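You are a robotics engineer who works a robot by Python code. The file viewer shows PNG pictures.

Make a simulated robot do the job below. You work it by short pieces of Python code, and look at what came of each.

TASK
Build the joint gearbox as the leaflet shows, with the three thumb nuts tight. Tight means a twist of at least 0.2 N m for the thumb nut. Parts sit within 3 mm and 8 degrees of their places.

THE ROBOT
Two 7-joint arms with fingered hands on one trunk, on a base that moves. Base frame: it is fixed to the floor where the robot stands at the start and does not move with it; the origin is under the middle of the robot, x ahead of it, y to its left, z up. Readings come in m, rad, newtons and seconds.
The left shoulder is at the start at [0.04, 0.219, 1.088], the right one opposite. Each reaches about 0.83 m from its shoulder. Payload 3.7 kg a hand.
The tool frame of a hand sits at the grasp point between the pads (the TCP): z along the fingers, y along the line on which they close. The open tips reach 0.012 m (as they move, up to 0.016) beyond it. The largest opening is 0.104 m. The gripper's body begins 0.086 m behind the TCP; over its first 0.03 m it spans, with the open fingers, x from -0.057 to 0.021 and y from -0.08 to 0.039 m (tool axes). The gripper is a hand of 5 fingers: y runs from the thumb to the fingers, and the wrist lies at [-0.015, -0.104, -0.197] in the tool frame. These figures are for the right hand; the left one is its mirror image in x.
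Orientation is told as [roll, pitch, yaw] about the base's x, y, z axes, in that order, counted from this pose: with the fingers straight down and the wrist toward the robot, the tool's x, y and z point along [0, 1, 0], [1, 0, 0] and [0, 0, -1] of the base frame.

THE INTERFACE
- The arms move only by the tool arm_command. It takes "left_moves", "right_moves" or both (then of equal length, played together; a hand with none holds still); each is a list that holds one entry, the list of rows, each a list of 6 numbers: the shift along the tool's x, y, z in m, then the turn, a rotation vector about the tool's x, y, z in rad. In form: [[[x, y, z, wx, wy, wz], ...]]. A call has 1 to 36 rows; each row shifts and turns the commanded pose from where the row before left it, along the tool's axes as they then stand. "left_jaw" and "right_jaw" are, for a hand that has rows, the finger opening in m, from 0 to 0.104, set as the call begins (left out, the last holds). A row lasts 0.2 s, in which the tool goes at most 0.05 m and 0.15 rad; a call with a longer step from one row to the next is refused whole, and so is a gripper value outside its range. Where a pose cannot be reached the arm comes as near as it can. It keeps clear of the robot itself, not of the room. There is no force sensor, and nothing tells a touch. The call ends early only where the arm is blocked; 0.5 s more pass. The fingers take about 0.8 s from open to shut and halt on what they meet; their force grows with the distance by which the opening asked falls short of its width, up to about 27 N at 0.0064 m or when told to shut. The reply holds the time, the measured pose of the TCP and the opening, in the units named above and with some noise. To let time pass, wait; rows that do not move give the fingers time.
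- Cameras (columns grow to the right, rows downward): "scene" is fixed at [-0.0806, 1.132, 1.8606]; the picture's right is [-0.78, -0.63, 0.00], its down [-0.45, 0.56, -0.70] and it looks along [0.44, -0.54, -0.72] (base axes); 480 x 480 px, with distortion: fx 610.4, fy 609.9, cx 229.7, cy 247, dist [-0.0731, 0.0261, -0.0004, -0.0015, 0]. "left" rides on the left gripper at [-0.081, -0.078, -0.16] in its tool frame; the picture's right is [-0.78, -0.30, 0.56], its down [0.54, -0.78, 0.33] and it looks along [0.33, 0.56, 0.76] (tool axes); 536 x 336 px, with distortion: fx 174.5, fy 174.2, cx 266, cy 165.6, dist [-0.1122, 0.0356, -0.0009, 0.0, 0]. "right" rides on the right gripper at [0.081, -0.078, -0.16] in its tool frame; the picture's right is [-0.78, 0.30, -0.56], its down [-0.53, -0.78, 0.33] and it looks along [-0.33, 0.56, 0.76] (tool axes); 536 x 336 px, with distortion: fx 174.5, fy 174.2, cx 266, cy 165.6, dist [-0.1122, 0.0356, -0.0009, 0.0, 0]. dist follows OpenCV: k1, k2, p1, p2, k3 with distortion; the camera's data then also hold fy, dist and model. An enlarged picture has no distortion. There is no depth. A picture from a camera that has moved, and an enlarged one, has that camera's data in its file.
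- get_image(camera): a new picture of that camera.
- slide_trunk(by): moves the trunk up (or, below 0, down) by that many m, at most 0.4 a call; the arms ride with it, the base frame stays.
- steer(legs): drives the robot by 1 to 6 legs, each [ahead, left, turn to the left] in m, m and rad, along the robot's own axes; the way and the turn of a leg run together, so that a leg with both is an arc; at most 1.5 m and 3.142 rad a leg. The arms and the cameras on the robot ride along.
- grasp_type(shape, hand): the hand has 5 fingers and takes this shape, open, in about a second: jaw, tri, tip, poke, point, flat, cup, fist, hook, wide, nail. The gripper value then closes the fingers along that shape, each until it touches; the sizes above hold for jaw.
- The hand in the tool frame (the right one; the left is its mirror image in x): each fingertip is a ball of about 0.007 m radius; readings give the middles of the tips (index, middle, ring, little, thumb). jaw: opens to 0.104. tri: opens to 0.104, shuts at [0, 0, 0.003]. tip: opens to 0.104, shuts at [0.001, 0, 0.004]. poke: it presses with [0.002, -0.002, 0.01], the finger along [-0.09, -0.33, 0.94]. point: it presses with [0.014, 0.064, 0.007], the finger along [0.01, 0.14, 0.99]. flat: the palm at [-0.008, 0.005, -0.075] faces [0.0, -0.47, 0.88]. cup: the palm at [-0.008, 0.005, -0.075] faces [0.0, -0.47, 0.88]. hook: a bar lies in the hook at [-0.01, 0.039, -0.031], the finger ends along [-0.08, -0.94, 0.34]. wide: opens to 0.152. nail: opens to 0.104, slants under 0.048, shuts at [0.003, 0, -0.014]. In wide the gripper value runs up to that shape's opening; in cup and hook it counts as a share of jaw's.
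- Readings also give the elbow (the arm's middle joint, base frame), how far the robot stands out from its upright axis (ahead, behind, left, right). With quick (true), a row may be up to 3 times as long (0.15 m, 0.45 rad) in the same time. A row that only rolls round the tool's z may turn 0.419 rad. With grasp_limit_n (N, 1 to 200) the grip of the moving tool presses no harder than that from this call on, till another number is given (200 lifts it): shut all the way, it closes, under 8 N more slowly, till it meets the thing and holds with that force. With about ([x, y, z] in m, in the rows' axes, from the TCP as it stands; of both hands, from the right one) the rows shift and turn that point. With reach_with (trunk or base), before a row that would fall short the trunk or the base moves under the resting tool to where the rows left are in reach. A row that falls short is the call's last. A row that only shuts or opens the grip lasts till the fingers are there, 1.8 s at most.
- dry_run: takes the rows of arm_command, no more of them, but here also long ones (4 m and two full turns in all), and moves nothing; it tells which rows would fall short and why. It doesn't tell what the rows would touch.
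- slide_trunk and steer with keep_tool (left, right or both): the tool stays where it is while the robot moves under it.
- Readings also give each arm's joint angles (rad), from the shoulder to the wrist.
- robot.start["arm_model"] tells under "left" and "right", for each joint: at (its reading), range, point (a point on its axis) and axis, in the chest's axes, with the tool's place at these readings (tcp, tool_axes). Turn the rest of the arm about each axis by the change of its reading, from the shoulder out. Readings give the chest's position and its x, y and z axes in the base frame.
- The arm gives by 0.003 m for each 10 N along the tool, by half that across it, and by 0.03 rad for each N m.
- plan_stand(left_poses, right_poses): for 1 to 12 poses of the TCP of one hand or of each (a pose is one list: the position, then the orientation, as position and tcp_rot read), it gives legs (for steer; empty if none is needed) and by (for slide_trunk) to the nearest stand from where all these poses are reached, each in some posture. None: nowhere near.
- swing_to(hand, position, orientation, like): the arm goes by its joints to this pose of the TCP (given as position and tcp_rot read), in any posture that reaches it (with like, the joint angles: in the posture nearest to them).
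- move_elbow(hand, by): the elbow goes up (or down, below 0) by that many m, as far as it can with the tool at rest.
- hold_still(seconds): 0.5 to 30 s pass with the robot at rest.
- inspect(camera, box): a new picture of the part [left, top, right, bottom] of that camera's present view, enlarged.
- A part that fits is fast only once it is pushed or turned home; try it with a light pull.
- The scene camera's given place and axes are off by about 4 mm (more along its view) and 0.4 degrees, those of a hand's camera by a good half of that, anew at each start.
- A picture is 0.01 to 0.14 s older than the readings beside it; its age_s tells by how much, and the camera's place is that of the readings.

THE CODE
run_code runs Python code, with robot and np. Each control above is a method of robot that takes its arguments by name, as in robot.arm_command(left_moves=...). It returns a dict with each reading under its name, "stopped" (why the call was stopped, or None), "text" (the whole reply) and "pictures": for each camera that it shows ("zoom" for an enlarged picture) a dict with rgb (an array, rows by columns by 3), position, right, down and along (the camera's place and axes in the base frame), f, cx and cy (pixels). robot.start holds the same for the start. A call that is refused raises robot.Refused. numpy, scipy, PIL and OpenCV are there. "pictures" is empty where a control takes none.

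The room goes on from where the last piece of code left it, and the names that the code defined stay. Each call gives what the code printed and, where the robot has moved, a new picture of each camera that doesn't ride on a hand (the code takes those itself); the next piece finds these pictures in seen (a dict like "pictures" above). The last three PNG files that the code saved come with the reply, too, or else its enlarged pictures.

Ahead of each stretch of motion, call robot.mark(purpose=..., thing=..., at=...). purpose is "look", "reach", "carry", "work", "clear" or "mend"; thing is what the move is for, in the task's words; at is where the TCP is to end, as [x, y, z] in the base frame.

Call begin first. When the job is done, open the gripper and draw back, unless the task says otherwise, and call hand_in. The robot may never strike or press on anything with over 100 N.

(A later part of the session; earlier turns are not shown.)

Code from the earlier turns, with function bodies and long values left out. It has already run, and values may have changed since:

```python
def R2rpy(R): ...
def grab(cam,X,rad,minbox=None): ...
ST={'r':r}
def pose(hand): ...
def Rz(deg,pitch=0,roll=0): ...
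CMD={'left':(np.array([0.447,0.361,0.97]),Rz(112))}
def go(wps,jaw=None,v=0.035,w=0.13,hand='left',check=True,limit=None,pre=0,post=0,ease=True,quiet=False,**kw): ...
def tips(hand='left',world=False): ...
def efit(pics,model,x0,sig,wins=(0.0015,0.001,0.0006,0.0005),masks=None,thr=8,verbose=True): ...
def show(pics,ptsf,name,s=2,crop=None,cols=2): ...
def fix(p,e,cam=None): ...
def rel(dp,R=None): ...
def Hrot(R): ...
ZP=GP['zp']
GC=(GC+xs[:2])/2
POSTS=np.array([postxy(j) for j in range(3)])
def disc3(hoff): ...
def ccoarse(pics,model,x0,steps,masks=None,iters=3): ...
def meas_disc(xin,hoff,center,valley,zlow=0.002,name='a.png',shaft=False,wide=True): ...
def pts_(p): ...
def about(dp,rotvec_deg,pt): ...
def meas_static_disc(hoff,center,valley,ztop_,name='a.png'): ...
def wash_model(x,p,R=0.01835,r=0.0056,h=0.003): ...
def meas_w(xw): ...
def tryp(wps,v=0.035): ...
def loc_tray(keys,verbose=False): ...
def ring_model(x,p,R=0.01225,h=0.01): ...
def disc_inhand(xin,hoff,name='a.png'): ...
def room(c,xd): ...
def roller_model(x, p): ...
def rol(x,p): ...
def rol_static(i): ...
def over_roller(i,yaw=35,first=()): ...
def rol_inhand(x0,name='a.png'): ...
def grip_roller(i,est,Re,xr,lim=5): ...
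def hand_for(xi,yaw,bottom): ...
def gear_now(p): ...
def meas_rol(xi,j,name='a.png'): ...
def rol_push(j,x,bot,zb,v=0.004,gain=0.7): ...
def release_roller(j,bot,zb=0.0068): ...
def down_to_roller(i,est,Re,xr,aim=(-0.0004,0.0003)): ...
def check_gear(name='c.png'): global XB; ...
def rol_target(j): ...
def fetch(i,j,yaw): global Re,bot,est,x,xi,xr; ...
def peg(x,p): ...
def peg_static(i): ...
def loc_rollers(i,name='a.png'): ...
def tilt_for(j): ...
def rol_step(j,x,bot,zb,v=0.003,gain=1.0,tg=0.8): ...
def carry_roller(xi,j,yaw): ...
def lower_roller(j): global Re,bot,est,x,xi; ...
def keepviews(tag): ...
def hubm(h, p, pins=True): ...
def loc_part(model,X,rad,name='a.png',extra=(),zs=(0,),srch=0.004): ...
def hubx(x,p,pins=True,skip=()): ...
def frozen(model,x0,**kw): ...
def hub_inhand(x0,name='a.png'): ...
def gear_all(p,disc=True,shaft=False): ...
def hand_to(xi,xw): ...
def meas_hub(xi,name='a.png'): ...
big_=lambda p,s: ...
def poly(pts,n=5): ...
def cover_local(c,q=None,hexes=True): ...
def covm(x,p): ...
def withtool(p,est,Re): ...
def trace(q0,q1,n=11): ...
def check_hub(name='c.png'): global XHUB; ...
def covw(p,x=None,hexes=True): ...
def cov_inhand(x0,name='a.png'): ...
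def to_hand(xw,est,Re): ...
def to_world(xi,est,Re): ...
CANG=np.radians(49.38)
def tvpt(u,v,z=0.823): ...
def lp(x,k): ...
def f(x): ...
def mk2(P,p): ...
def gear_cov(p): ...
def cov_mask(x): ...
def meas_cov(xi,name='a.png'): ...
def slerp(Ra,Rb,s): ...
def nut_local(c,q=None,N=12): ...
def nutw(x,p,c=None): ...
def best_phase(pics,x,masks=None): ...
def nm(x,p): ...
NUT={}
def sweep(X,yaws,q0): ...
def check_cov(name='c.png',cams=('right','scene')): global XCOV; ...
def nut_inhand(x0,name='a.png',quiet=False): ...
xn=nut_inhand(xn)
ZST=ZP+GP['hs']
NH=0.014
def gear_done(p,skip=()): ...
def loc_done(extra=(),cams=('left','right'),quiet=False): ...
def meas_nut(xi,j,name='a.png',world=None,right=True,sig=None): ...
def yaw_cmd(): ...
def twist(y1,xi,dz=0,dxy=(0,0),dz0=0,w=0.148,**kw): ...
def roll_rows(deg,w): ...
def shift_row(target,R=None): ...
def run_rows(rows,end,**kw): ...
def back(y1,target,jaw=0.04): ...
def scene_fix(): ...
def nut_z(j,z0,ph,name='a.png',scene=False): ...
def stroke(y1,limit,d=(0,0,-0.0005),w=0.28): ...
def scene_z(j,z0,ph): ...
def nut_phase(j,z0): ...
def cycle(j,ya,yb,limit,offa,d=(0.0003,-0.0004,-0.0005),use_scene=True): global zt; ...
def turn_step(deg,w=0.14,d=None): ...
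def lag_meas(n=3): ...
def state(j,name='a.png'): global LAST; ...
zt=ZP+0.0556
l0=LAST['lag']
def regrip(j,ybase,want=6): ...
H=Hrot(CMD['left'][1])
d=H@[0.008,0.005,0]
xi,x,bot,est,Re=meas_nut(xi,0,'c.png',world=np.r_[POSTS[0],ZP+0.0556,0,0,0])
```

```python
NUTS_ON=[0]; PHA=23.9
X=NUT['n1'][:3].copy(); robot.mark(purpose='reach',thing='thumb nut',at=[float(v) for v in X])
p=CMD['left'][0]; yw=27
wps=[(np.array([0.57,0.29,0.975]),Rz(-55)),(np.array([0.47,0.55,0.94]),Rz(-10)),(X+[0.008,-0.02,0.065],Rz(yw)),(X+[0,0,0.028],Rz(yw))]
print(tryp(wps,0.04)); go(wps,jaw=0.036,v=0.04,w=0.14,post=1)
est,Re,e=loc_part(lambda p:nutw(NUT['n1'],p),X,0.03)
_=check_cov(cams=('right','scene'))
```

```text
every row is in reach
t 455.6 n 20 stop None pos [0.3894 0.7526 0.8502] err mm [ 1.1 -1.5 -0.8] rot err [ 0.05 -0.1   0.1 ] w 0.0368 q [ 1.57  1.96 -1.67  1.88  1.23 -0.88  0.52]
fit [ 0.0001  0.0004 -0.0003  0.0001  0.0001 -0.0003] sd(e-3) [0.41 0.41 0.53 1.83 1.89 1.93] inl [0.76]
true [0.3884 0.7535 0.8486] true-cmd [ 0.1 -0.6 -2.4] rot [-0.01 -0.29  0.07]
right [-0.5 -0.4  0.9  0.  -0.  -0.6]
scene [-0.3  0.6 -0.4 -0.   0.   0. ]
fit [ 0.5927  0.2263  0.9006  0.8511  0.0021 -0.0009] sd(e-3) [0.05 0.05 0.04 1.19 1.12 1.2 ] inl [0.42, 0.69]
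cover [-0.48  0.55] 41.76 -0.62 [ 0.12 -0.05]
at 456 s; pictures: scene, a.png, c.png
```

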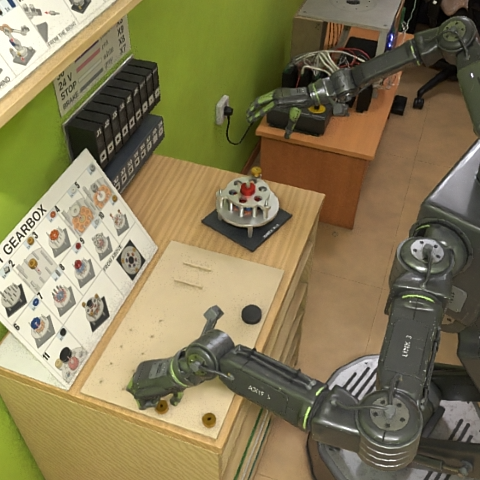

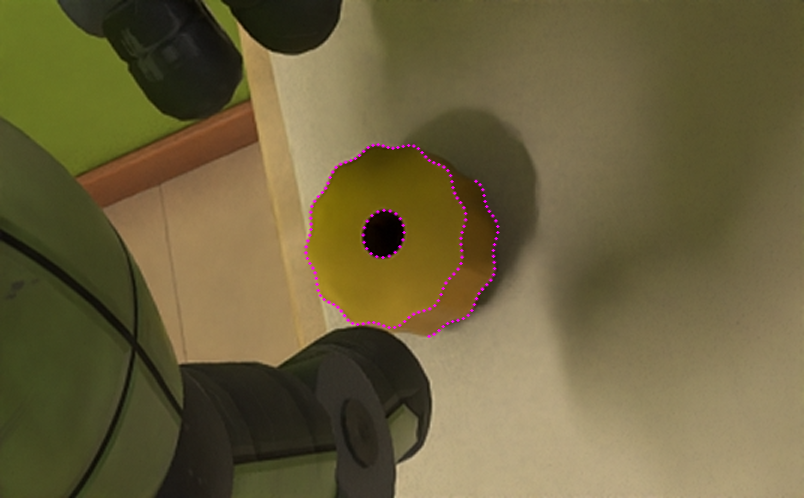

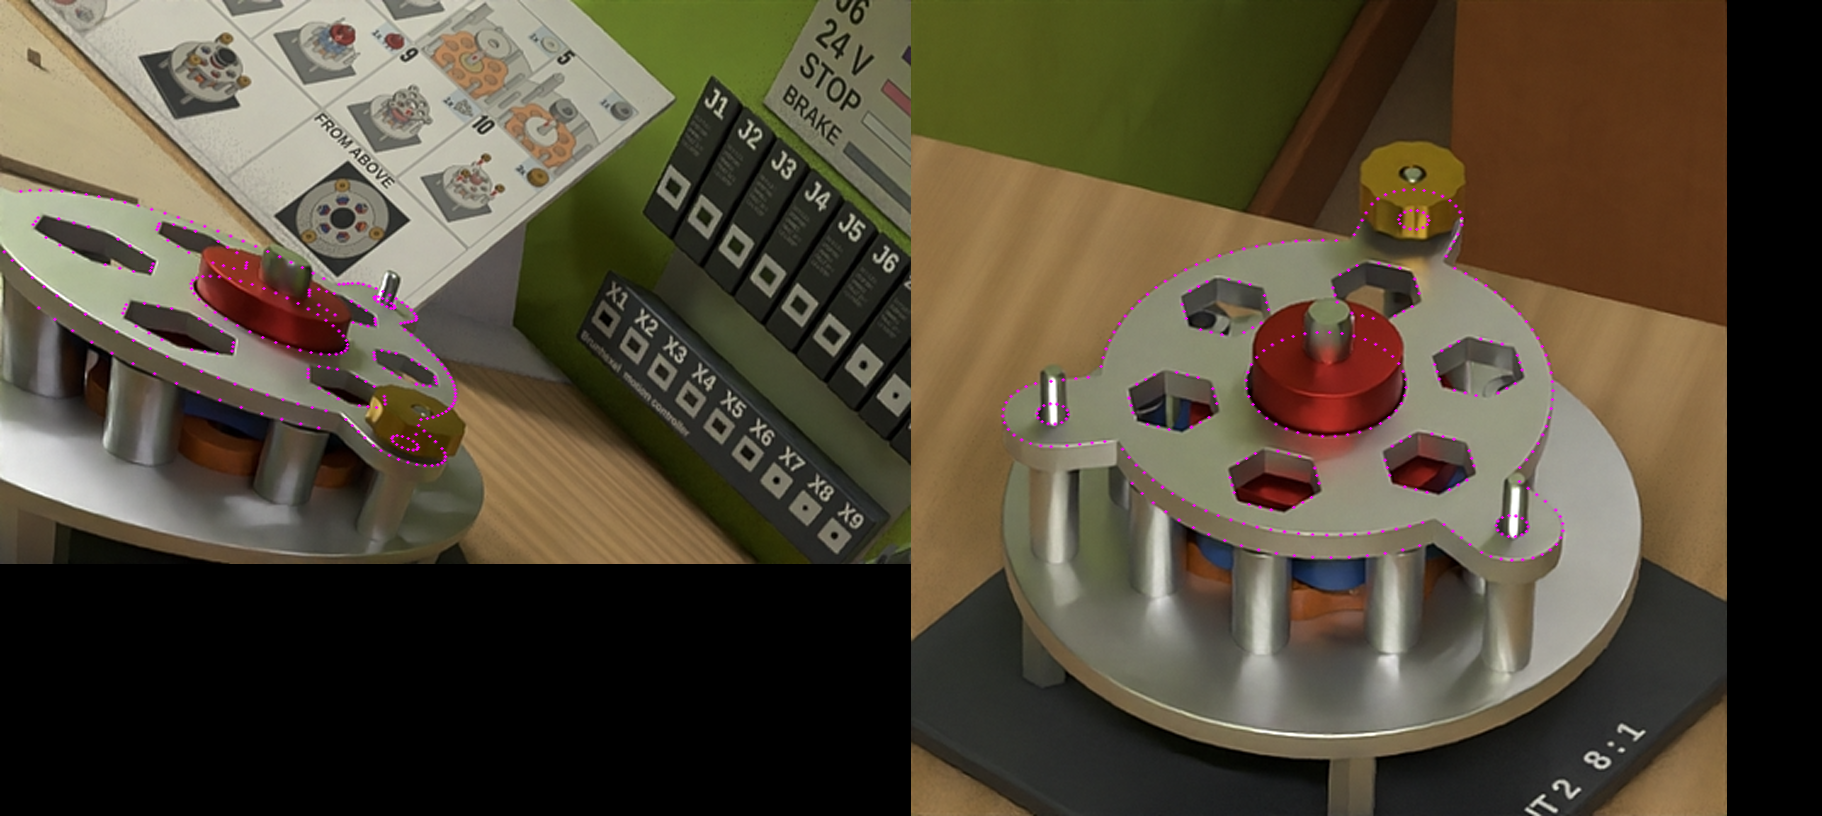

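```python
XCOV=np.r_[GC+[-0.0004,0.0003],ZP+0.0417,CANG-np.radians(0.6),0,0]
def pick_nut(key,yw,j):
    global est,Re,xn
    X=NUT[key][:3]; off=0.7*(est-CMD['left'][0])+0.3*np.array([0,-0.0005,-0.0018])
    go([(X+[0,0,-0.0003]-off,Rz(yw))],v=0.011,post=1); xn=nut_inhand(to_hand(NUT[key],pose('left')[0]+[-0.0007,0,-0.0015],pose('left')[1]),'b.png')
    d=Hrot(Rz(yw))@np.array([xn[0],xn[1],xn[2]-0.0004])
    if np.linalg.norm(d)>0.0035: print('CHECK'); return False
    go([rel(d*0.8)],jaw=0.0,limit=8,post=2); print(tips()[[0,1,4]])
    robot.mark(purpose='carry',thing='thumb nut',at=[float(POSTS[j][0]),float(POSTS[j][1]),0.92])
    go([rel([0,0,0.006]),rel([0.002,-0.003,0.02])],v=0.008); xn=nut_inhand(np.r_[0,0,0.0004,xn[3],0,0]); return True
ok=pick_nut('n1',27,1)
```

```text
t 457.1 n 5 stop None pos [0.3884 0.7548 0.8237] err mm [ 0.1  0.1 -1.3] rot err [ 0.05 -0.1   0.1 ] w 0.0368 q [ 1.54  1.95 -1.74  1.87  1.19 -0.79  0.56]
fit [ 0.0003  0.0002  0.001   0.2645 -0.0034 -0.0019] sd(e-3) [ 0.19  0.2   0.41 10.7   9.89  9.14] inl [0.85]
nut in hand mm [0.31 0.24 1.  ] phase 15.2 tilt [-0.2 -0.1]
t 458.8 n 3 stop None pos [0.3884 0.7554 0.8244] err mm [-0.   0.4 -1. ] rot err [-0.05 -0.15  0.1 ] w 0.0184 q [ 1.54  1.95 -1.74  1.87  1.19 -0.79  0.56]
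[[-0.008   0.0165  0.0041]
 [ 0.0084  0.0149  0.0038]
 [-0.0006 -0.0181  0.0041]]
t 459.9 n 4 stop None pos [0.3898 0.7505 0.8455] err mm [-0.6 -1.5  0.1] rot err [-0.05 -0.15  0.1 ] w 0.0184 q [ 1.54  1.96 -1.68  1.89  1.22 -0.86  0.54]
fit [ 0.0006 -0.0004 -0.0002  0.2959  0.0084  0.0002] sd(e-3) [ 0.25  0.24  0.52 18.51 14.34 18.8 ] inl [0.35]
nut in hand mm [ 0.56 -0.39 -0.23] phase 17.0 tilt [0.5 0. ]
at 460 s; pictures: scene, b.png, a.png
```

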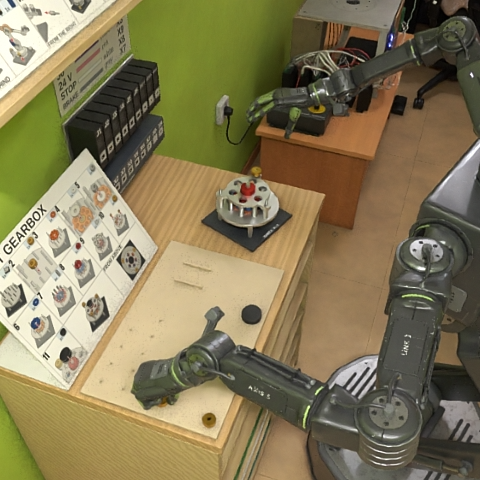

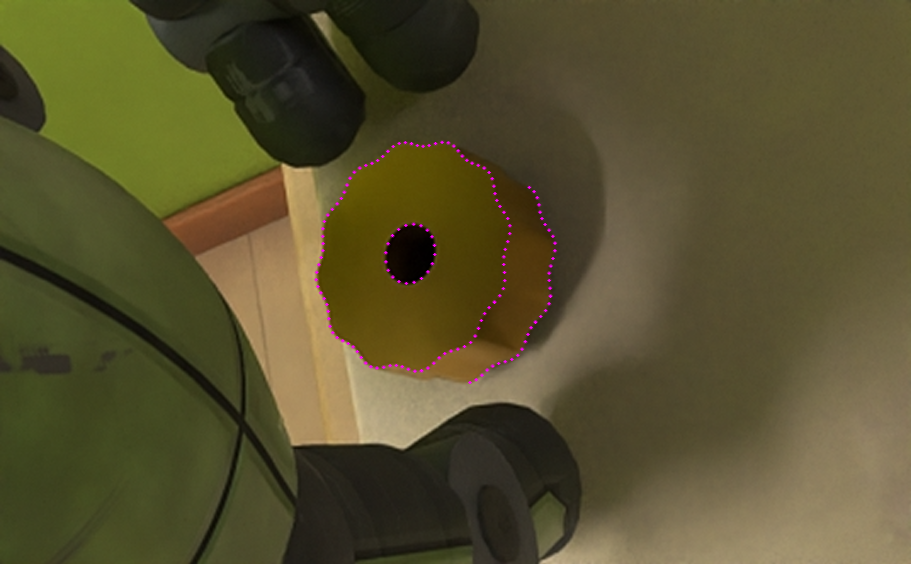

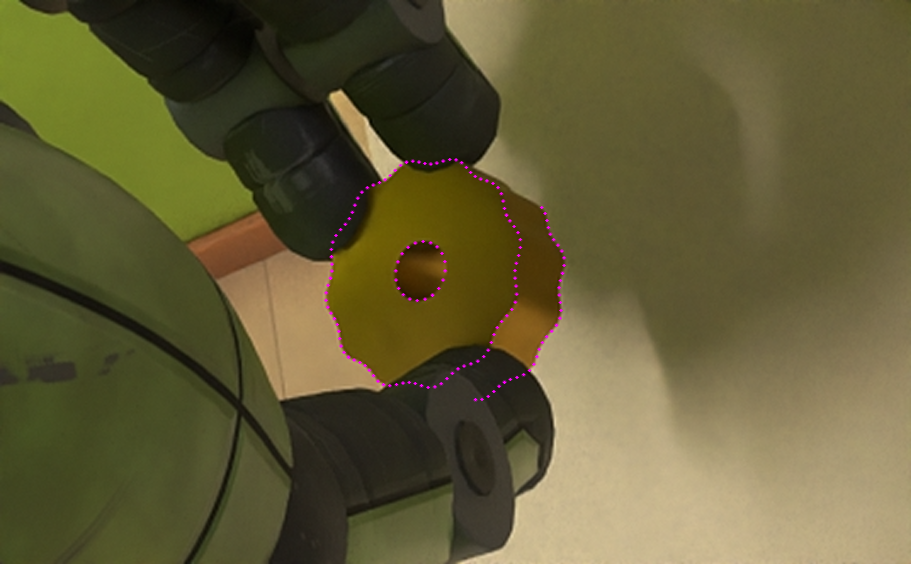

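```python
def carry_nut(j,yw):
    global xi,x,bot,est,Re
    xi=np.r_[xn[:4],xn[4:]*0.3]; y0=yaw_cmd()
    hov,Rp=hand_to(xi,np.r_[POSTS[j],ZST+NH+0.004,xi[3]+np.radians(yw),0,0]); p,R=CMD['left']; OFFN=np.array([0.0006,0.0007,0.0022])
    m1=0.9*p+0.1*hov; m1[2]=0.89; m2=0.45*p+0.55*hov; m2[2]=0.955; u=(p-hov)*[1,1,0]; u/=np.linalg.norm(u)
    go([(m1,slerp(R,Rp,0.1)),(m2,slerp(R,Rp,0.6)),(hov+u*0.03+[0,0,0.03],Rp),(hov+OFFN+[0,0,0.013],Rp),(hov+OFFN,Rp)],v=0.036,post=2)
    xi,x,bot,est,Re=meas_nut(xi,j)
j=1; carry_nut(1,18)
```

```text
t 464.6 n 20 stop None pos [0.6361 0.2765 0.9364] err mm [-0.  -0.2  1. ] rot err [-0.14 -0.04  0.11] w 0.0187 q [ 1.62  0.52 -1.5   1.64  0.98 -1.57  1.41]
true [0.6348 0.276  0.935 ] true-cmd mm [-1.3 -0.7 -0.4] rot [-0.16 -0.13  0.19] true-read [-1.3 -0.5 -1.4]
fit [ 0.6355  0.2762  0.9344  0.6017 -0.0174  0.0151] sd(e-3) [ 0.08  0.07  0.08 14.26  6.17 11.85] inl [0.39, 0.28]
bottom-stud mm [-0.84  0.14] top-stud [-0.63  0.39] top over plate 75.6 phase 4.5 tilt [-1.   0.9] | in hand [ 0.74 -0.07 -0.62] 16.3 [-0.3  1.2]
at 465 s; pictures: scene, a.png
```

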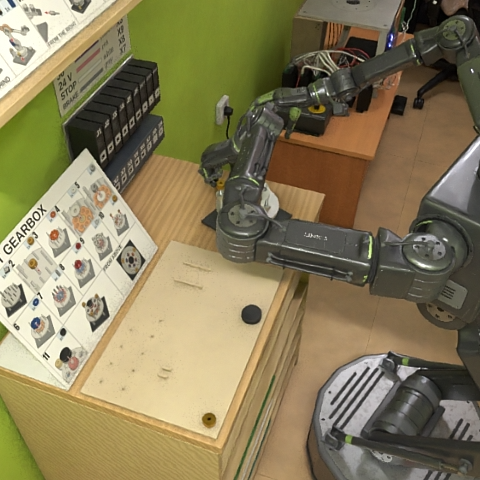

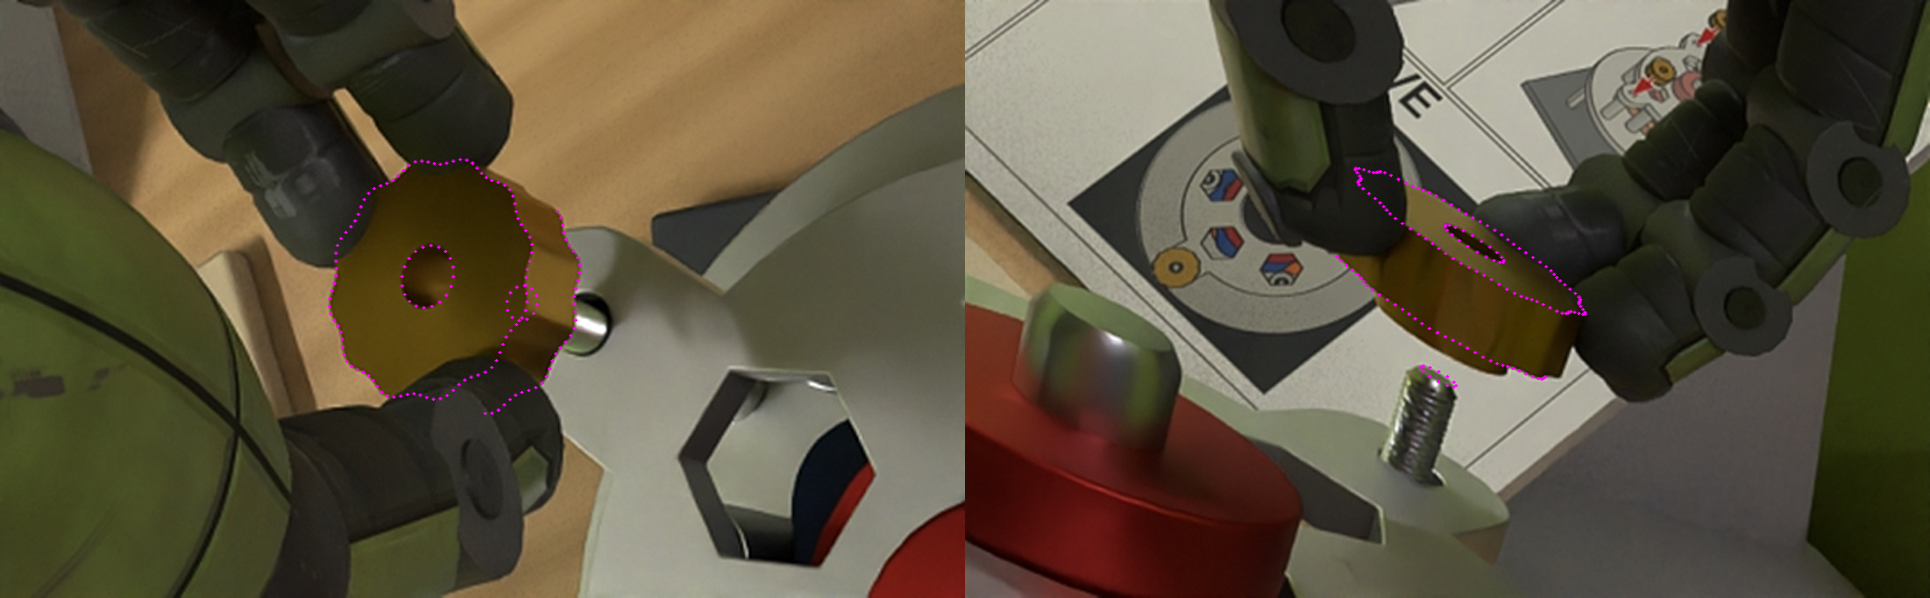

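```python
def slide_nut(j):
    global xi,x,bot,est,Re
    d=(POSTS[j]-0.5*(bot[:2]+x[:2]))*0.9; z0=xi[2]
    go([rel([d[0],d[1],-0.003]),rel([d[0],d[1],ZP+0.0675-x[2]])],v=0.003,post=1); xi,x,bot,est,Re=meas_nut(xi,j,'b.png')
    if x[2]-ZP>0.0692 or xi[2]-z0>0.0009: print('CHECK'); return False
    d=(POSTS[j]-x[:2])*0.7
    go([rel([d[0],d[1],ZP+0.0586-x[2]])],v=0.003,post=1); xi,x,bot,est,Re=meas_nut(xi,j); return abs(x[2]-ZP-0.0598)<0.0006
ok=slide_nut(1); print(ok)
```

```text
t 466.0 n 5 stop None pos [0.6372 0.277  0.9276] err mm [0.4 0.5 0.3] rot err [-0.14 -0.04  0.11] w 0.0187 q [ 1.61  0.52 -1.5   1.64  0.97 -1.56  1.42]
true [0.6358 0.2756 0.9268] true-cmd mm [-1.  -0.8 -0.5] rot [-0.18 -0.16  0.18] true-read [-1.4 -1.4 -0.8]
fit [ 0.6365  0.2757  0.9263  0.6073 -0.012   0.0197] sd(e-3) [ 0.07  0.07  0.07 13.96  5.5  11.28] inl [0.43, 0.3]
bottom-stud mm [ 0.02 -0.23] top-stud [ 0.3  -0.06] top over plate 67.51 phase 4.8 tilt [-0.7  1.1] | in hand [ 0.69 -0.11 -0.52] 16.6 [0.1 1.4]
t 467.3 n 6 stop None pos [0.6363 0.2768 0.9202] err mm [-0.3  0.3  1.8] rot err [-0.15 -0.17  0.11] w 0.0185 q [ 1.59  0.52 -1.51  1.65  0.95 -1.55  1.43]
true [0.6355 0.2759 0.9189] true-cmd mm [-1.  -0.6  0.5] rot [-0.14 -0.31  0.17] true-read [-0.8 -0.9 -1.3]
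fit [ 0.6356  0.2758  0.9191  0.6004 -0.001  -0.0026] sd(e-3) [ 0.07  0.07  0.07 14.24  5.7  11.49] inl [0.41, 0.32]
bottom-stud mm [-0.51 -0.04] top-stud [-0.54 -0.03] top over plate 60.31 phase 4.4 tilt [-0.1 -0.1] | in hand [ 0.02 -0.16  0.25] 16.2 [0.3 0.1]
True
at 467 s; pictures: scene, b.png, a.png
```

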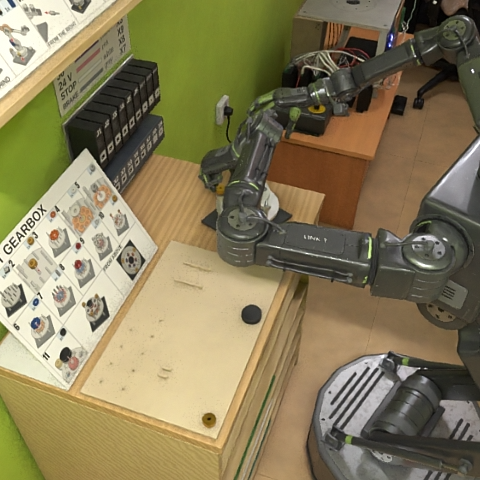

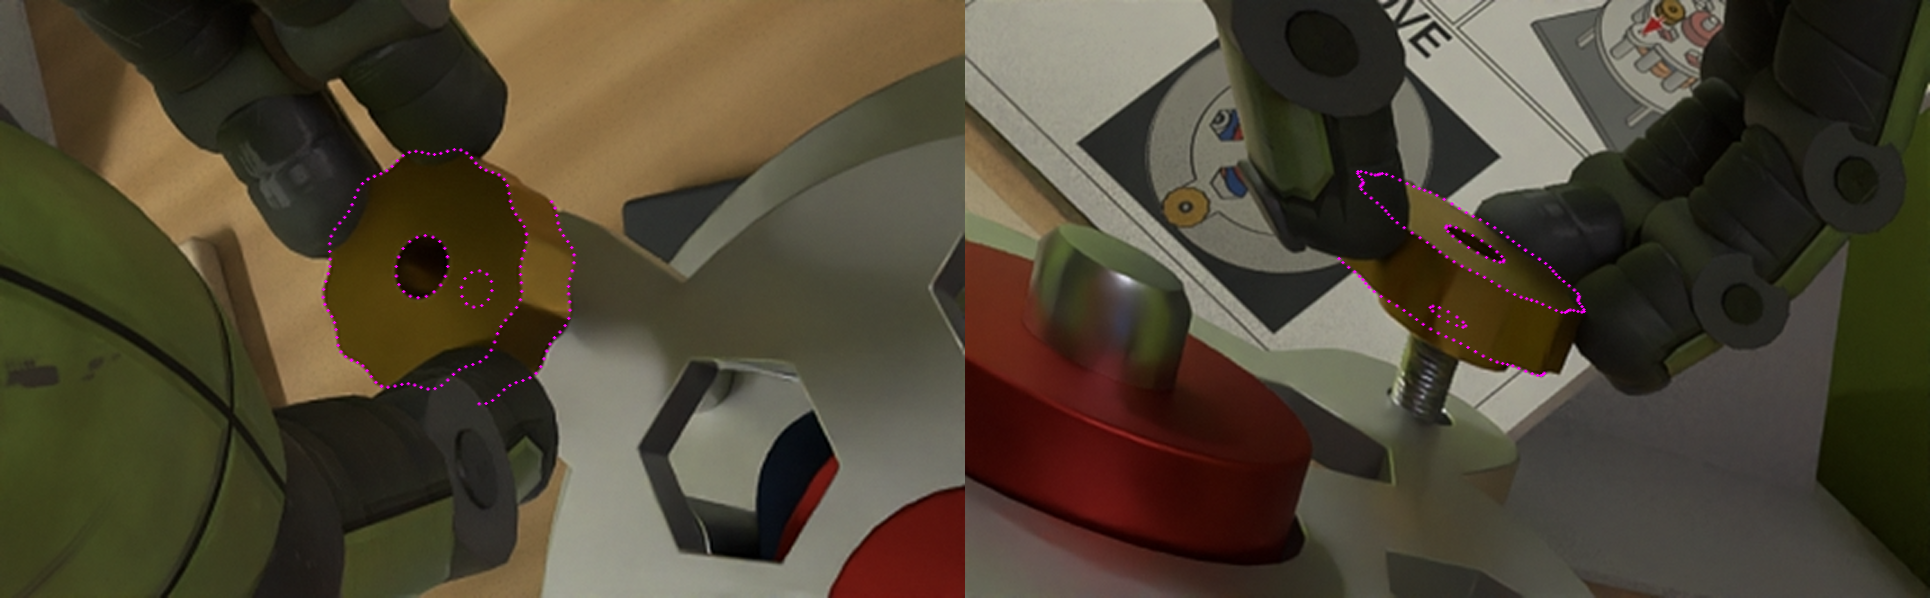

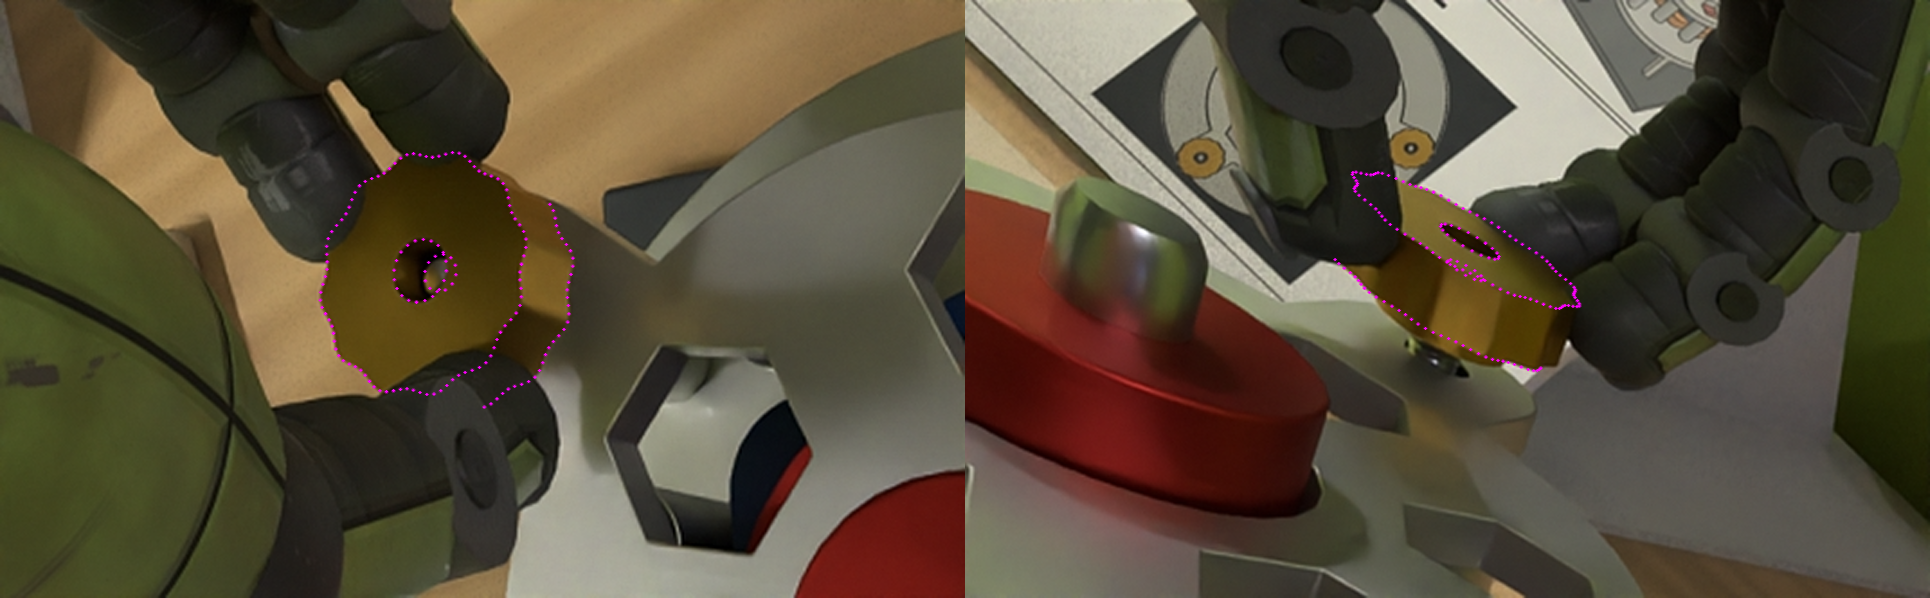

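```python
robot.mark(purpose='work',thing='thumb nut',at=[float(POSTS[1][0]),float(POSTS[1][1]),0.915])
tgt=CMD['left'][0]+[0.0002,0,0.0003]; y0=yaw_cmd()
run_rows([shift_row(tgt,Rz(y0))]+roll_rows(-108-y0,0.26),(tgt,Rz(-108))); zt=ZP+0.0600; state(1,'b.png')
OFFB=(0.0006,0.0012,0.0004)
back(72,np.r_[POSTS[1]+np.array(OFFB[:2]),zt+OFFB[2]]); state(1)
z,e,p=scene_z(1,zt,np.radians(LAST['wp'])); print('top',(z-ZP)*1000,e[:3]*1000); show([p],lambda q:nutw(np.r_[POSTS[1],z,np.radians(LAST['wp']),0,0],q)[0],'c.png',s=3,crop=400)
```

```text
t 470.0 n 11 stop None err [-0.1 -0.   1.2] rot err [-0.38  0.12 -0.23] w 0.0177 q [ 1.48  0.34 -1.22  0.77  1.94 -1.66 -1.42] [0.349, -3.84]
t 470.0 yaw -108.0 lag true/read 0.04 -0.23 true-cmd [-0.  -0.2 -0.5] | in hand [ 0.1 -1.   0.2] phase 21.7 WORLD 3.7 tips [[-9.2, 16.3], [8.8, 14.1], [-0.3, -17.5]]
t 473.8 n 12 stop None err [-0.6 -0.2  0.5] rot err [-0.22  0.07  0.02] w 0.0388 q [ 1.67  0.21 -1.67  1.22  1.17 -1.93  2.18] [3.491, -0.698]
t 473.8 yaw 72.0 lag true/read 0.15 0.02 true-cmd [-1.2 -1.8 -0.8] | in hand [ 0.5 -0.3  0.5] phase 20.2 WORLD 2.3 tips [[-9.3, 26.6], [9.4, 26.9], [0.3, -27.6]]
top 59.04908617551386 [ 0.0274  0.4912 -0.4624]
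at 474 s; pictures: scene, b.png, a.png, c.png
```

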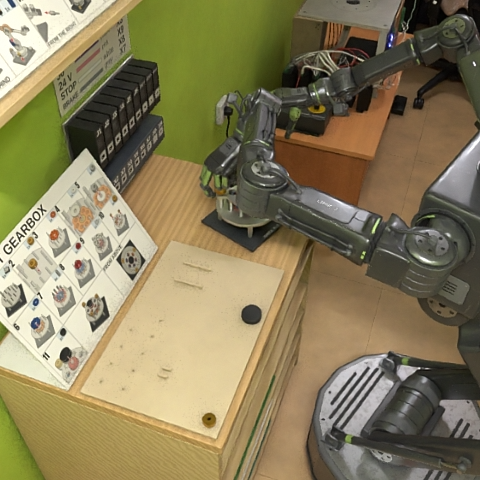

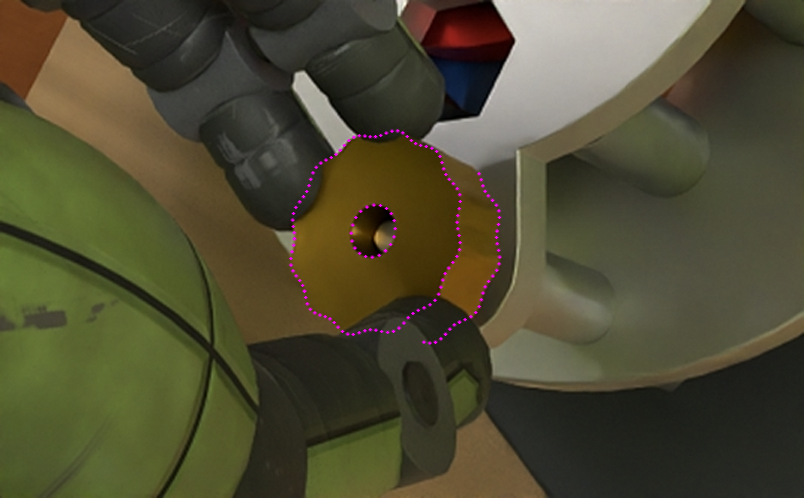

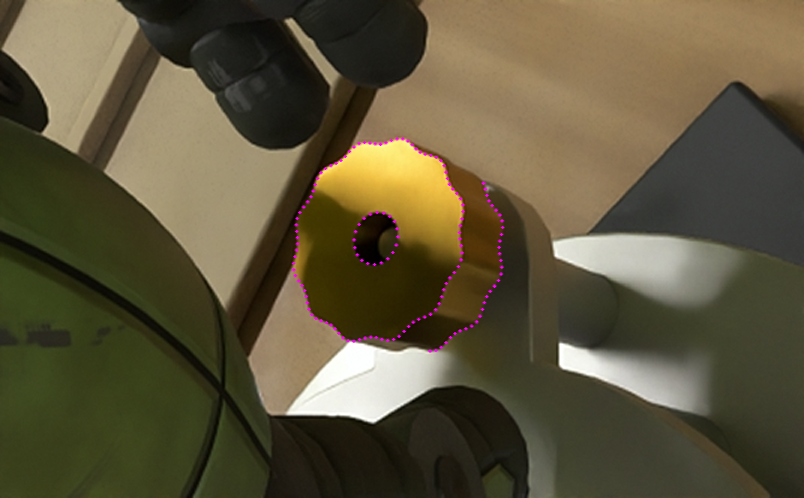

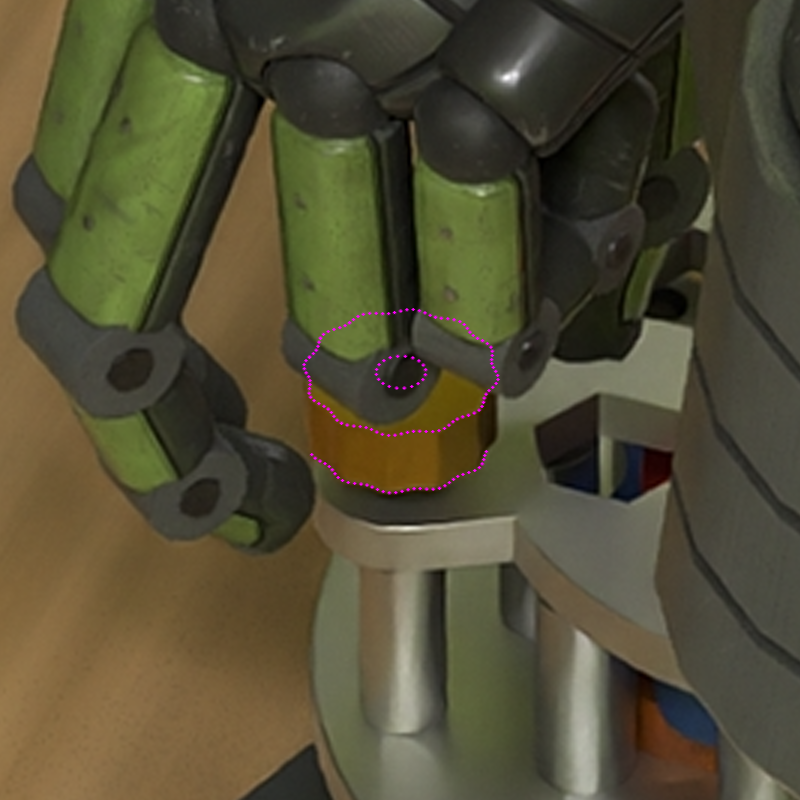

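```python
ESC=np.array([-0.52,0.78,0.27,0.01,0.03,-0.01])*1e-3
def scene_z(j,z0,ph):
    p=fix(grab('scene',np.r_[POSTS[j],z0],0.02),ESC); x=np.r_[POSTS[j],z0,ph,0,0]
    def m(x,q):
        P,T=nutw(x,q); d=q['position'][:2]-x[:2]; d/=np.linalg.norm(d); ok=((P[:,:2]-x[:2])@d)>0.005; return P[ok],T[ok]
    xs=efit([p],frozen(m,x),x,[.00003,.00003,.001,.03,0,0],wins=(0.001,0.0006,0.0005),verbose=False); return xs[2],ESC,p
z,e,p=scene_z(1,ZP+0.0597,np.radians(LAST['wp'])); print('top',(z-ZP)*1000); zt=z
for k in range(6):
    dz=cycle(1,72,-108,10,OFFB,d=(-0.0003,-0.0006,-0.0005))
    if dz>-0.0003: break
```

```text
top 59.39526033153586
t 475.5 n 1 stop None err [-1.4 -0.8 -0.7] rot err [-0.22  0.07  0.02] w 0.0172 q [ 1.66  0.21 -1.67  1.23  1.17 -1.93  2.18] [3.491, -0.698]
t 478.7 n 13 stop None err [ 0.   1.  -1.3] rot err [-0.27  0.27  0.17] w 0.0152 q [ 1.56  0.36 -1.41  0.77  2.1  -1.59 -1.44] [0.349, -3.84]
t 482.4 n 12 stop None err [-0.2 -0.9 -1.8] rot err [0.09 0.27 0.36] w 0.0405 q [ 1.72  0.2  -1.75  1.21  1.25 -1.89  2.2 ] [3.491, -0.698]
>> end of stroke: in hand [-0.1 -0.9  1.4] 26.0 | back: in hand [0.3 0.4 2.4] 26.2 top 58.98 scene e [-0.5  0.8  0.3]
t 483.9 n 1 stop None err [-0.6 -0.5 -2.2] rot err [0.2  0.06 0.02] w 0.0167 q [ 1.72  0.2  -1.75  1.22  1.25 -1.89  2.19] [3.491, -0.698]
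t 486.9 n 13 stop None err [ 0.6  0.1 -0.3] rot err [-0.45  0.09  0.34] w 0.015 q [ 1.52  0.37 -1.37  0.79  2.06 -1.58 -1.44] [0.175, -3.84]
t 490.7 n 12 stop None err [1.  0.1 1.1] rot err [ 0.09 -0.27  0.31] w 0.0399 q [ 1.68  0.2  -1.71  1.22  1.2  -1.9   2.2 ] [3.316, -0.698]
>> end of stroke: in hand [-0.3 -0.3  1.3] 1.1 | back: in hand [0.5 0.8 0.2] 1.2 top 58.46 scene e [-0.5  0.8  0.3]
t 492.0 n 1 stop None err [ 1.  -0.2  0.7] rot err [ 0.18 -0.18  0.02] w 0.0182 q [ 1.68  0.2  -1.71  1.22  1.2  -1.9   2.2 ] [3.316, -0.698]
t 495.0 n 13 stop None err [-0.4  0.8  0.3] rot err [-0.34 -0.13  0.06] w 0.0171 q [ 1.52  0.37 -1.38  0.79  2.06 -1.58 -1.45] [0.349, -4.014]
t 498.7 n 12 stop None err [ 1.1 -0.4 -0.8] rot err [-0.12 -0.2   0.36] w 0.0395 q [ 1.68  0.2  -1.73  1.22  1.22 -1.88  2.21] [3.491, -0.698]
>> end of stroke: in hand [0.9 0.8 0.6] 8.8 | back: in hand [1.5 1.6 2.2] 8.1 top 58.06 scene e [-0.5  0.8  0.3]
t 500.0 n 1 stop None err [ 1.2 -0.2 -0.7] rot err [-0.13 -0.02  0.19] w 0.0179 q [ 1.69  0.2  -1.73  1.22  1.22 -1.88  2.21] [3.491, -0.698]
t 503.1 n 13 stop None err [-0.7  2.5  0.2] rot err [-0.09 -0.09 -0.  ] w 0.0159 q [ 1.51  0.37 -1.38  0.79  2.06 -1.57 -1.45] [0.349, -3.84]
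t 507.0 n 12 stop None err [-0.1 -0.6 -0.4] rot err [-0.11  0.04  0.19] w 0.04 q [ 1.68  0.2  -1.73  1.22  1.21 -1.88  2.21] [3.491, -0.873]
>> end of stroke: in hand [1.6 0.9 0.8] 12.5 | back: in hand [ 1.  -0.1  1.1] 11.9 top 57.54 scene e [-0.5  0.8  0.3]
t 509.2 n 1 stop None err [ 0.3 -1.5 -1. ] rot err [-0.11  0.04  0.08] w 0.018 q [ 1.68  0.2  -1.73  1.23  1.2  -1.88  2.21] [3.491, -0.873]
t 512.2 n 13 stop None err [-1.5  1.9 -0.9] rot err [-0.09  0.27  0.51] w 0.0174 q [ 1.51  0.38 -1.4   0.79  2.08 -1.56 -1.45] [0.349, -4.014]
t 516.6 n 12 stop None err [-0.5  1.4 -0.8] rot err [0.02 0.05 0.25] w 0.04 q [ 1.66  0.2  -1.73  1.22  1.2  -1.88  2.21] [3.491, -0.873]
>> end of stroke: in hand [1.6 1.  1.7] 10.5 | back: in hand [1.  0.3 1.9] 10.6 top 57.07 scene e [-0.5  0.8  0.3]
t 517.9 n 1 stop None err [-0.2  1.9 -0.7] rot err [0.02 0.05 0.25] w 0.019 q [ 1.66  0.2  -1.73  1.22  1.2  -1.88  2.21] [3.491, -0.873]
t 521.0 n 13 stop None err [-0.6  0.5  1. ] rot err [-0.27 -0.09  0.34] w 0.0158 q [ 1.5   0.37 -1.38  0.79  2.05 -1.57 -1.45] [0.349, -4.014]
t 525.0 n 12 stop None err [ 0.4  0.1 -0.8] rot err [-0.22  0.07  0.31] w 0.0399 q [ 1.68  0.2  -1.74  1.22  1.22 -1.87  2.21] [3.491, -0.873]
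>> end of stroke: in hand [1.6 0.9 0.1] 14.5 | back: in hand [-0.5 -0.   1.7] 14.1 top 56.59 scene e [-0.5  0.8  0.3]
at 525 s; pictures: scene, a.png
```

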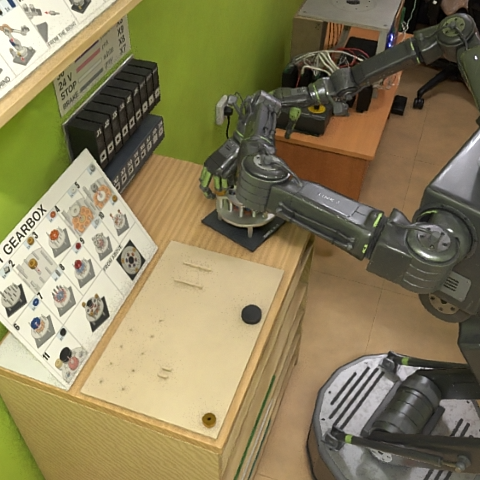

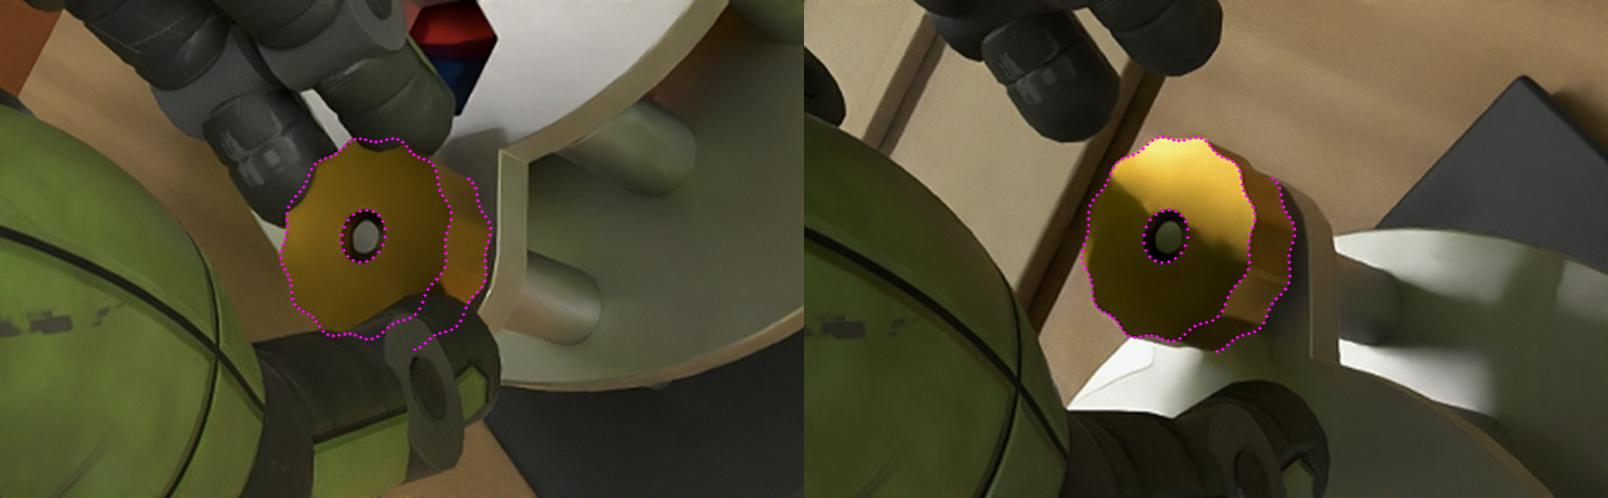

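```python
dz=cycle(1,72,-108,10,(0.0006,0.0012,0.0010),d=(-0.0003,-0.0006,0.0))
state(1); xh_=LAST['xh']; tgt=CMD['left'][0]+Hrot(Rz(72))@[xh_[0],xh_[1],0]*0.6
run_rows([shift_row(tgt)],(tgt,Rz(72)),left_jaw=0.0,grasp_limit_n=200); state(1)
run_rows(roll_rows(-110,0.26),(tgt,Rz(-38))); state(1)
for k in range(4):
    turn_step(-17.5,w=0.155); state(1,'ab'[k%2]+'.png')
    if LAST['lag']>0.85: break
```

```text
t 527.2 n 1 stop None err [-0.3 -0.6  0. ] rot err [-0.15  0.11 -0.15] w 0.0155 q [ 1.68  0.2  -1.74  1.23  1.22 -1.87  2.21] [3.491, -0.873]
t 530.3 n 13 stop None err [-1.7  1.9 -0.4] rot err [-0.04  0.25  0.05] w 0.0179 q [ 1.51  0.37 -1.39  0.79  2.06 -1.57 -1.45] [0.349, -4.014]
t 534.0 n 12 stop None err [ 0.6  0.6 -1. ] rot err [ 0.09 -0.09  0.48] w 0.0401 q [ 1.68  0.2  -1.75  1.22  1.22 -1.87  2.22] [3.491, -0.873]
>> end of stroke: in hand [1.7 1.4 0.9] 13.6 | back: in hand [-0.8  0.7  1.4] 13.0 top 56.04 scene e [-0.5  0.8  0.3]
t 534.0 yaw 72.0 lag true/read 0.16 0.48 true-cmd [ 0.1 -0.8 -1.7] | in hand [-0.7  0.7  1.4] phase 13.0 WORLD 25.2 tips [[-9.2, 26.8], [9.2, 27.3], [0.3, -28.2]]
t 535.7 n 1 stop None err [ 0.5  0.2 -1.2] rot err [ 0.29 -0.03  0.25] w 0.017 q [ 1.68  0.2  -1.75  1.22  1.21 -1.87  2.22] [3.491, -0.873]
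t 535.7 yaw 72.0 lag true/read 0.25 0.25 true-cmd [-0.1 -1.6 -2.3] | in hand [0.6 0.3 1.5] phase 13.0 WORLD 25.3 tips [[-9.8, 14.0], [9.6, 15.3], [-0.9, -16.7]]
t 537.7 n 8 stop None err [-1.   0.1 -1.3] rot err [-0.19 -0.15  0.13] w 0.0161 q [ 1.66  0.7  -1.71  1.58  1.47 -0.86  0.28] [1.571, -2.793]
t 537.7 yaw -38.0 lag true/read 0.73 0.13 true-cmd [-1.4 -0.5 -2.9] | in hand [0.9 0.4 1.4] phase 15.6 WORLD 8.4 tips [[-8.0, 14.9], [9.6, 15.3], [-0.6, -15.9]]
t 538.6 yaw -55.5 lag true/read 0.41 0.04 true-cmd [-1.6  0.1 -2.8] | in hand [1.1 0.4 1.4] phase 16.4 WORLD 21.3 tips [[-8.0, 14.9], [9.6, 15.3], [-0.6, -15.9]]
t 539.3 yaw -73.0 lag true/read 0.66 0.41 true-cmd [-1.4  0.2 -3. ] | in hand [1.  0.5 1.3] phase 17.0 WORLD 4.7 tips [[-8.0, 14.9], [9.6, 15.3], [-0.6, -15.9]]
t 540.3 yaw -90.5 lag true/read 0.65 0.49 true-cmd [-1.5  0.6 -2.7] | in hand [1.  0.9 1.1] phase 17.8 WORLD 18.0 tips [[-8.0, 14.9], [9.6, 15.3], [-0.6, -15.9]]
t 541.0 yaw -108.0 lag true/read 1.01 0.4 true-cmd [-0.4  0.6 -2.5] | in hand [1.1 0.6 1.1] phase 19.6 WORLD 2.6 tips [[-8.3, 14.9], [9.7, 14.1], [-0.6, -15.9]]
at 541 s; pictures: scene, a.png, b.png
```

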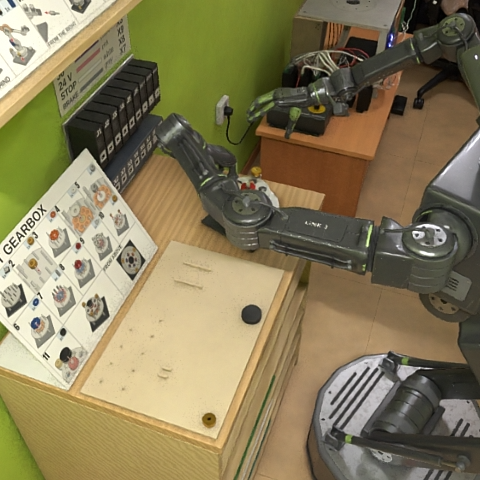

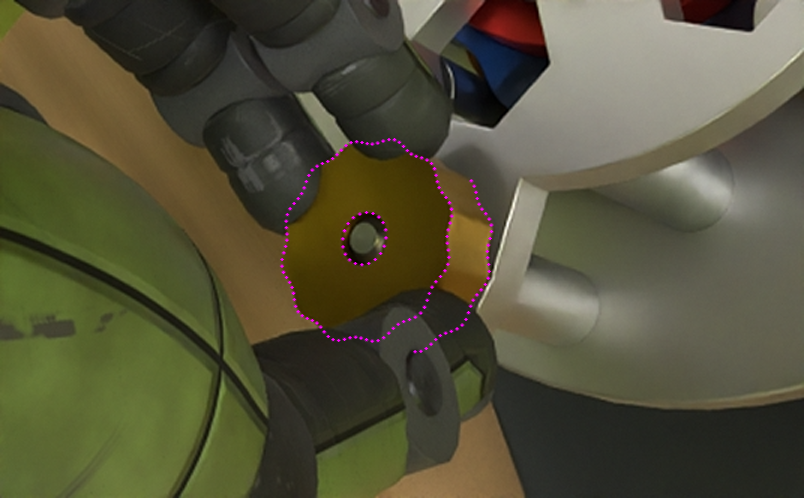

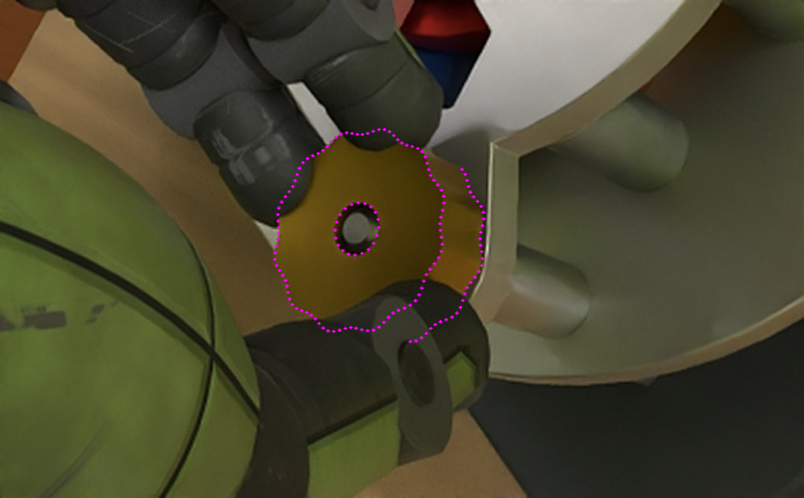

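```python
l0=LAST['lag']; run_rows([[0.0]*6],CMD['left'],left_jaw=0.04); state(1); print('spring-back',round(l0-LAST['lag'],2))
zt=ZP+0.0557
regrip(1,-25,want=12); base=LAST['lag']
for k in range(4):
    w0=LAST['wp']; turn_step(-14,w=0.125); state(1,'ab'[k%2]+'.png'); print('   nut moved',round((w0-LAST['wp']+8)%30-8,1))
    if LAST['lag']-base>0.85 or abs(tips()[4,0])>0.005: break
```

```text
t 543.0 n 1 stop None err [-0.3  0.8 -0.9] rot err [-0.11  0.22  0.05] w 0.0411 q [ 1.51  0.37 -1.39  0.78  2.06 -1.57 -1.46] [0.349, -4.014]
t 543.0 yaw -108.0 lag true/read 0.17 0.05 true-cmd [-0.4  0.8 -2.2] | in hand [0.9 0.1 1.2] phase 20.7 WORLD 2.9 tips [[-9.3, 27.1], [8.4, 26.8], [0.2, -29.3]]
spring-back 0.84
t 544.4 n 4 stop None err [ 0.2 -0.6  0.2] rot err [-0.29  0.09  0.32] w 0.0411 q [ 1.57  0.7  -1.56  1.57  1.42 -0.94  0.24] [1.396, -2.793]
t 544.4 yaw -39.1 lag true/read 0.42 0.32 true-cmd [-0.9 -1.2 -1.9] | in hand [-0.   0.9  0.1] phase 11.6 WORLD 2.9 tips [[-9.3, 27.1], [8.4, 26.8], [0.2, -29.3]]
t 545.9 n 1 stop None err [-0.5 -0.8 -0.1] rot err [-0.26  0.14  0.21] w 0.0189 q [ 1.56  0.7  -1.56  1.57  1.43 -0.94  0.23] [1.571, -2.793]
t 545.9 yaw -39.1 lag true/read 0.46 0.21 true-cmd [-1.2 -0.8 -2.4] | in hand [0.4 0.2 0.6] phase 11.9 WORLD 3.2 tips [[-8.8, 14.8], [9.6, 14.8], [0.3, -17.8]]
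t 546.8 yaw -53.1 lag true/read 0.64 0.69 true-cmd [ 0.1  0.2 -2.4] | in hand [ 0.7 -1.3  0.1] phase 25.3 WORLD 2.8 tips [[-7.4, 15.5], [9.6, 13.6], [-3.5, -16.6]]
   nut moved 0.4
t 547.7 yaw -67.1 lag true/read 0.68 0.59 true-cmd [ 0.1 -0.5 -2.4] | in hand [ 0.  -1.3  1. ] phase 4.6 WORLD 28.2 tips [[-8.6, 14.4], [10.4, 13.5], [-4.9, -16.5]]
   nut moved 4.6
t 548.6 yaw -81.1 lag true/read 0.51 0.5 true-cmd [-1.  -1.  -2.5] | in hand [0.  0.  1.1] phase 9.6 WORLD 19.0 tips [[-8.6, 14.4], [10.4, 13.5], [-4.9, -16.5]]
   nut moved 9.2
t 549.4 yaw -95.1 lag true/read 0.96 0.75 true-cmd [-3.1 -0.2 -2.2] | in hand [0.6 2.1 1.1] phase 17.8 WORLD 13.7 tips [[-8.9, 12.2], [10.8, 13.7], [-4.8, -15.4]]
   nut moved 5.4
at 549 s; pictures: scene, a.png, b.png
```

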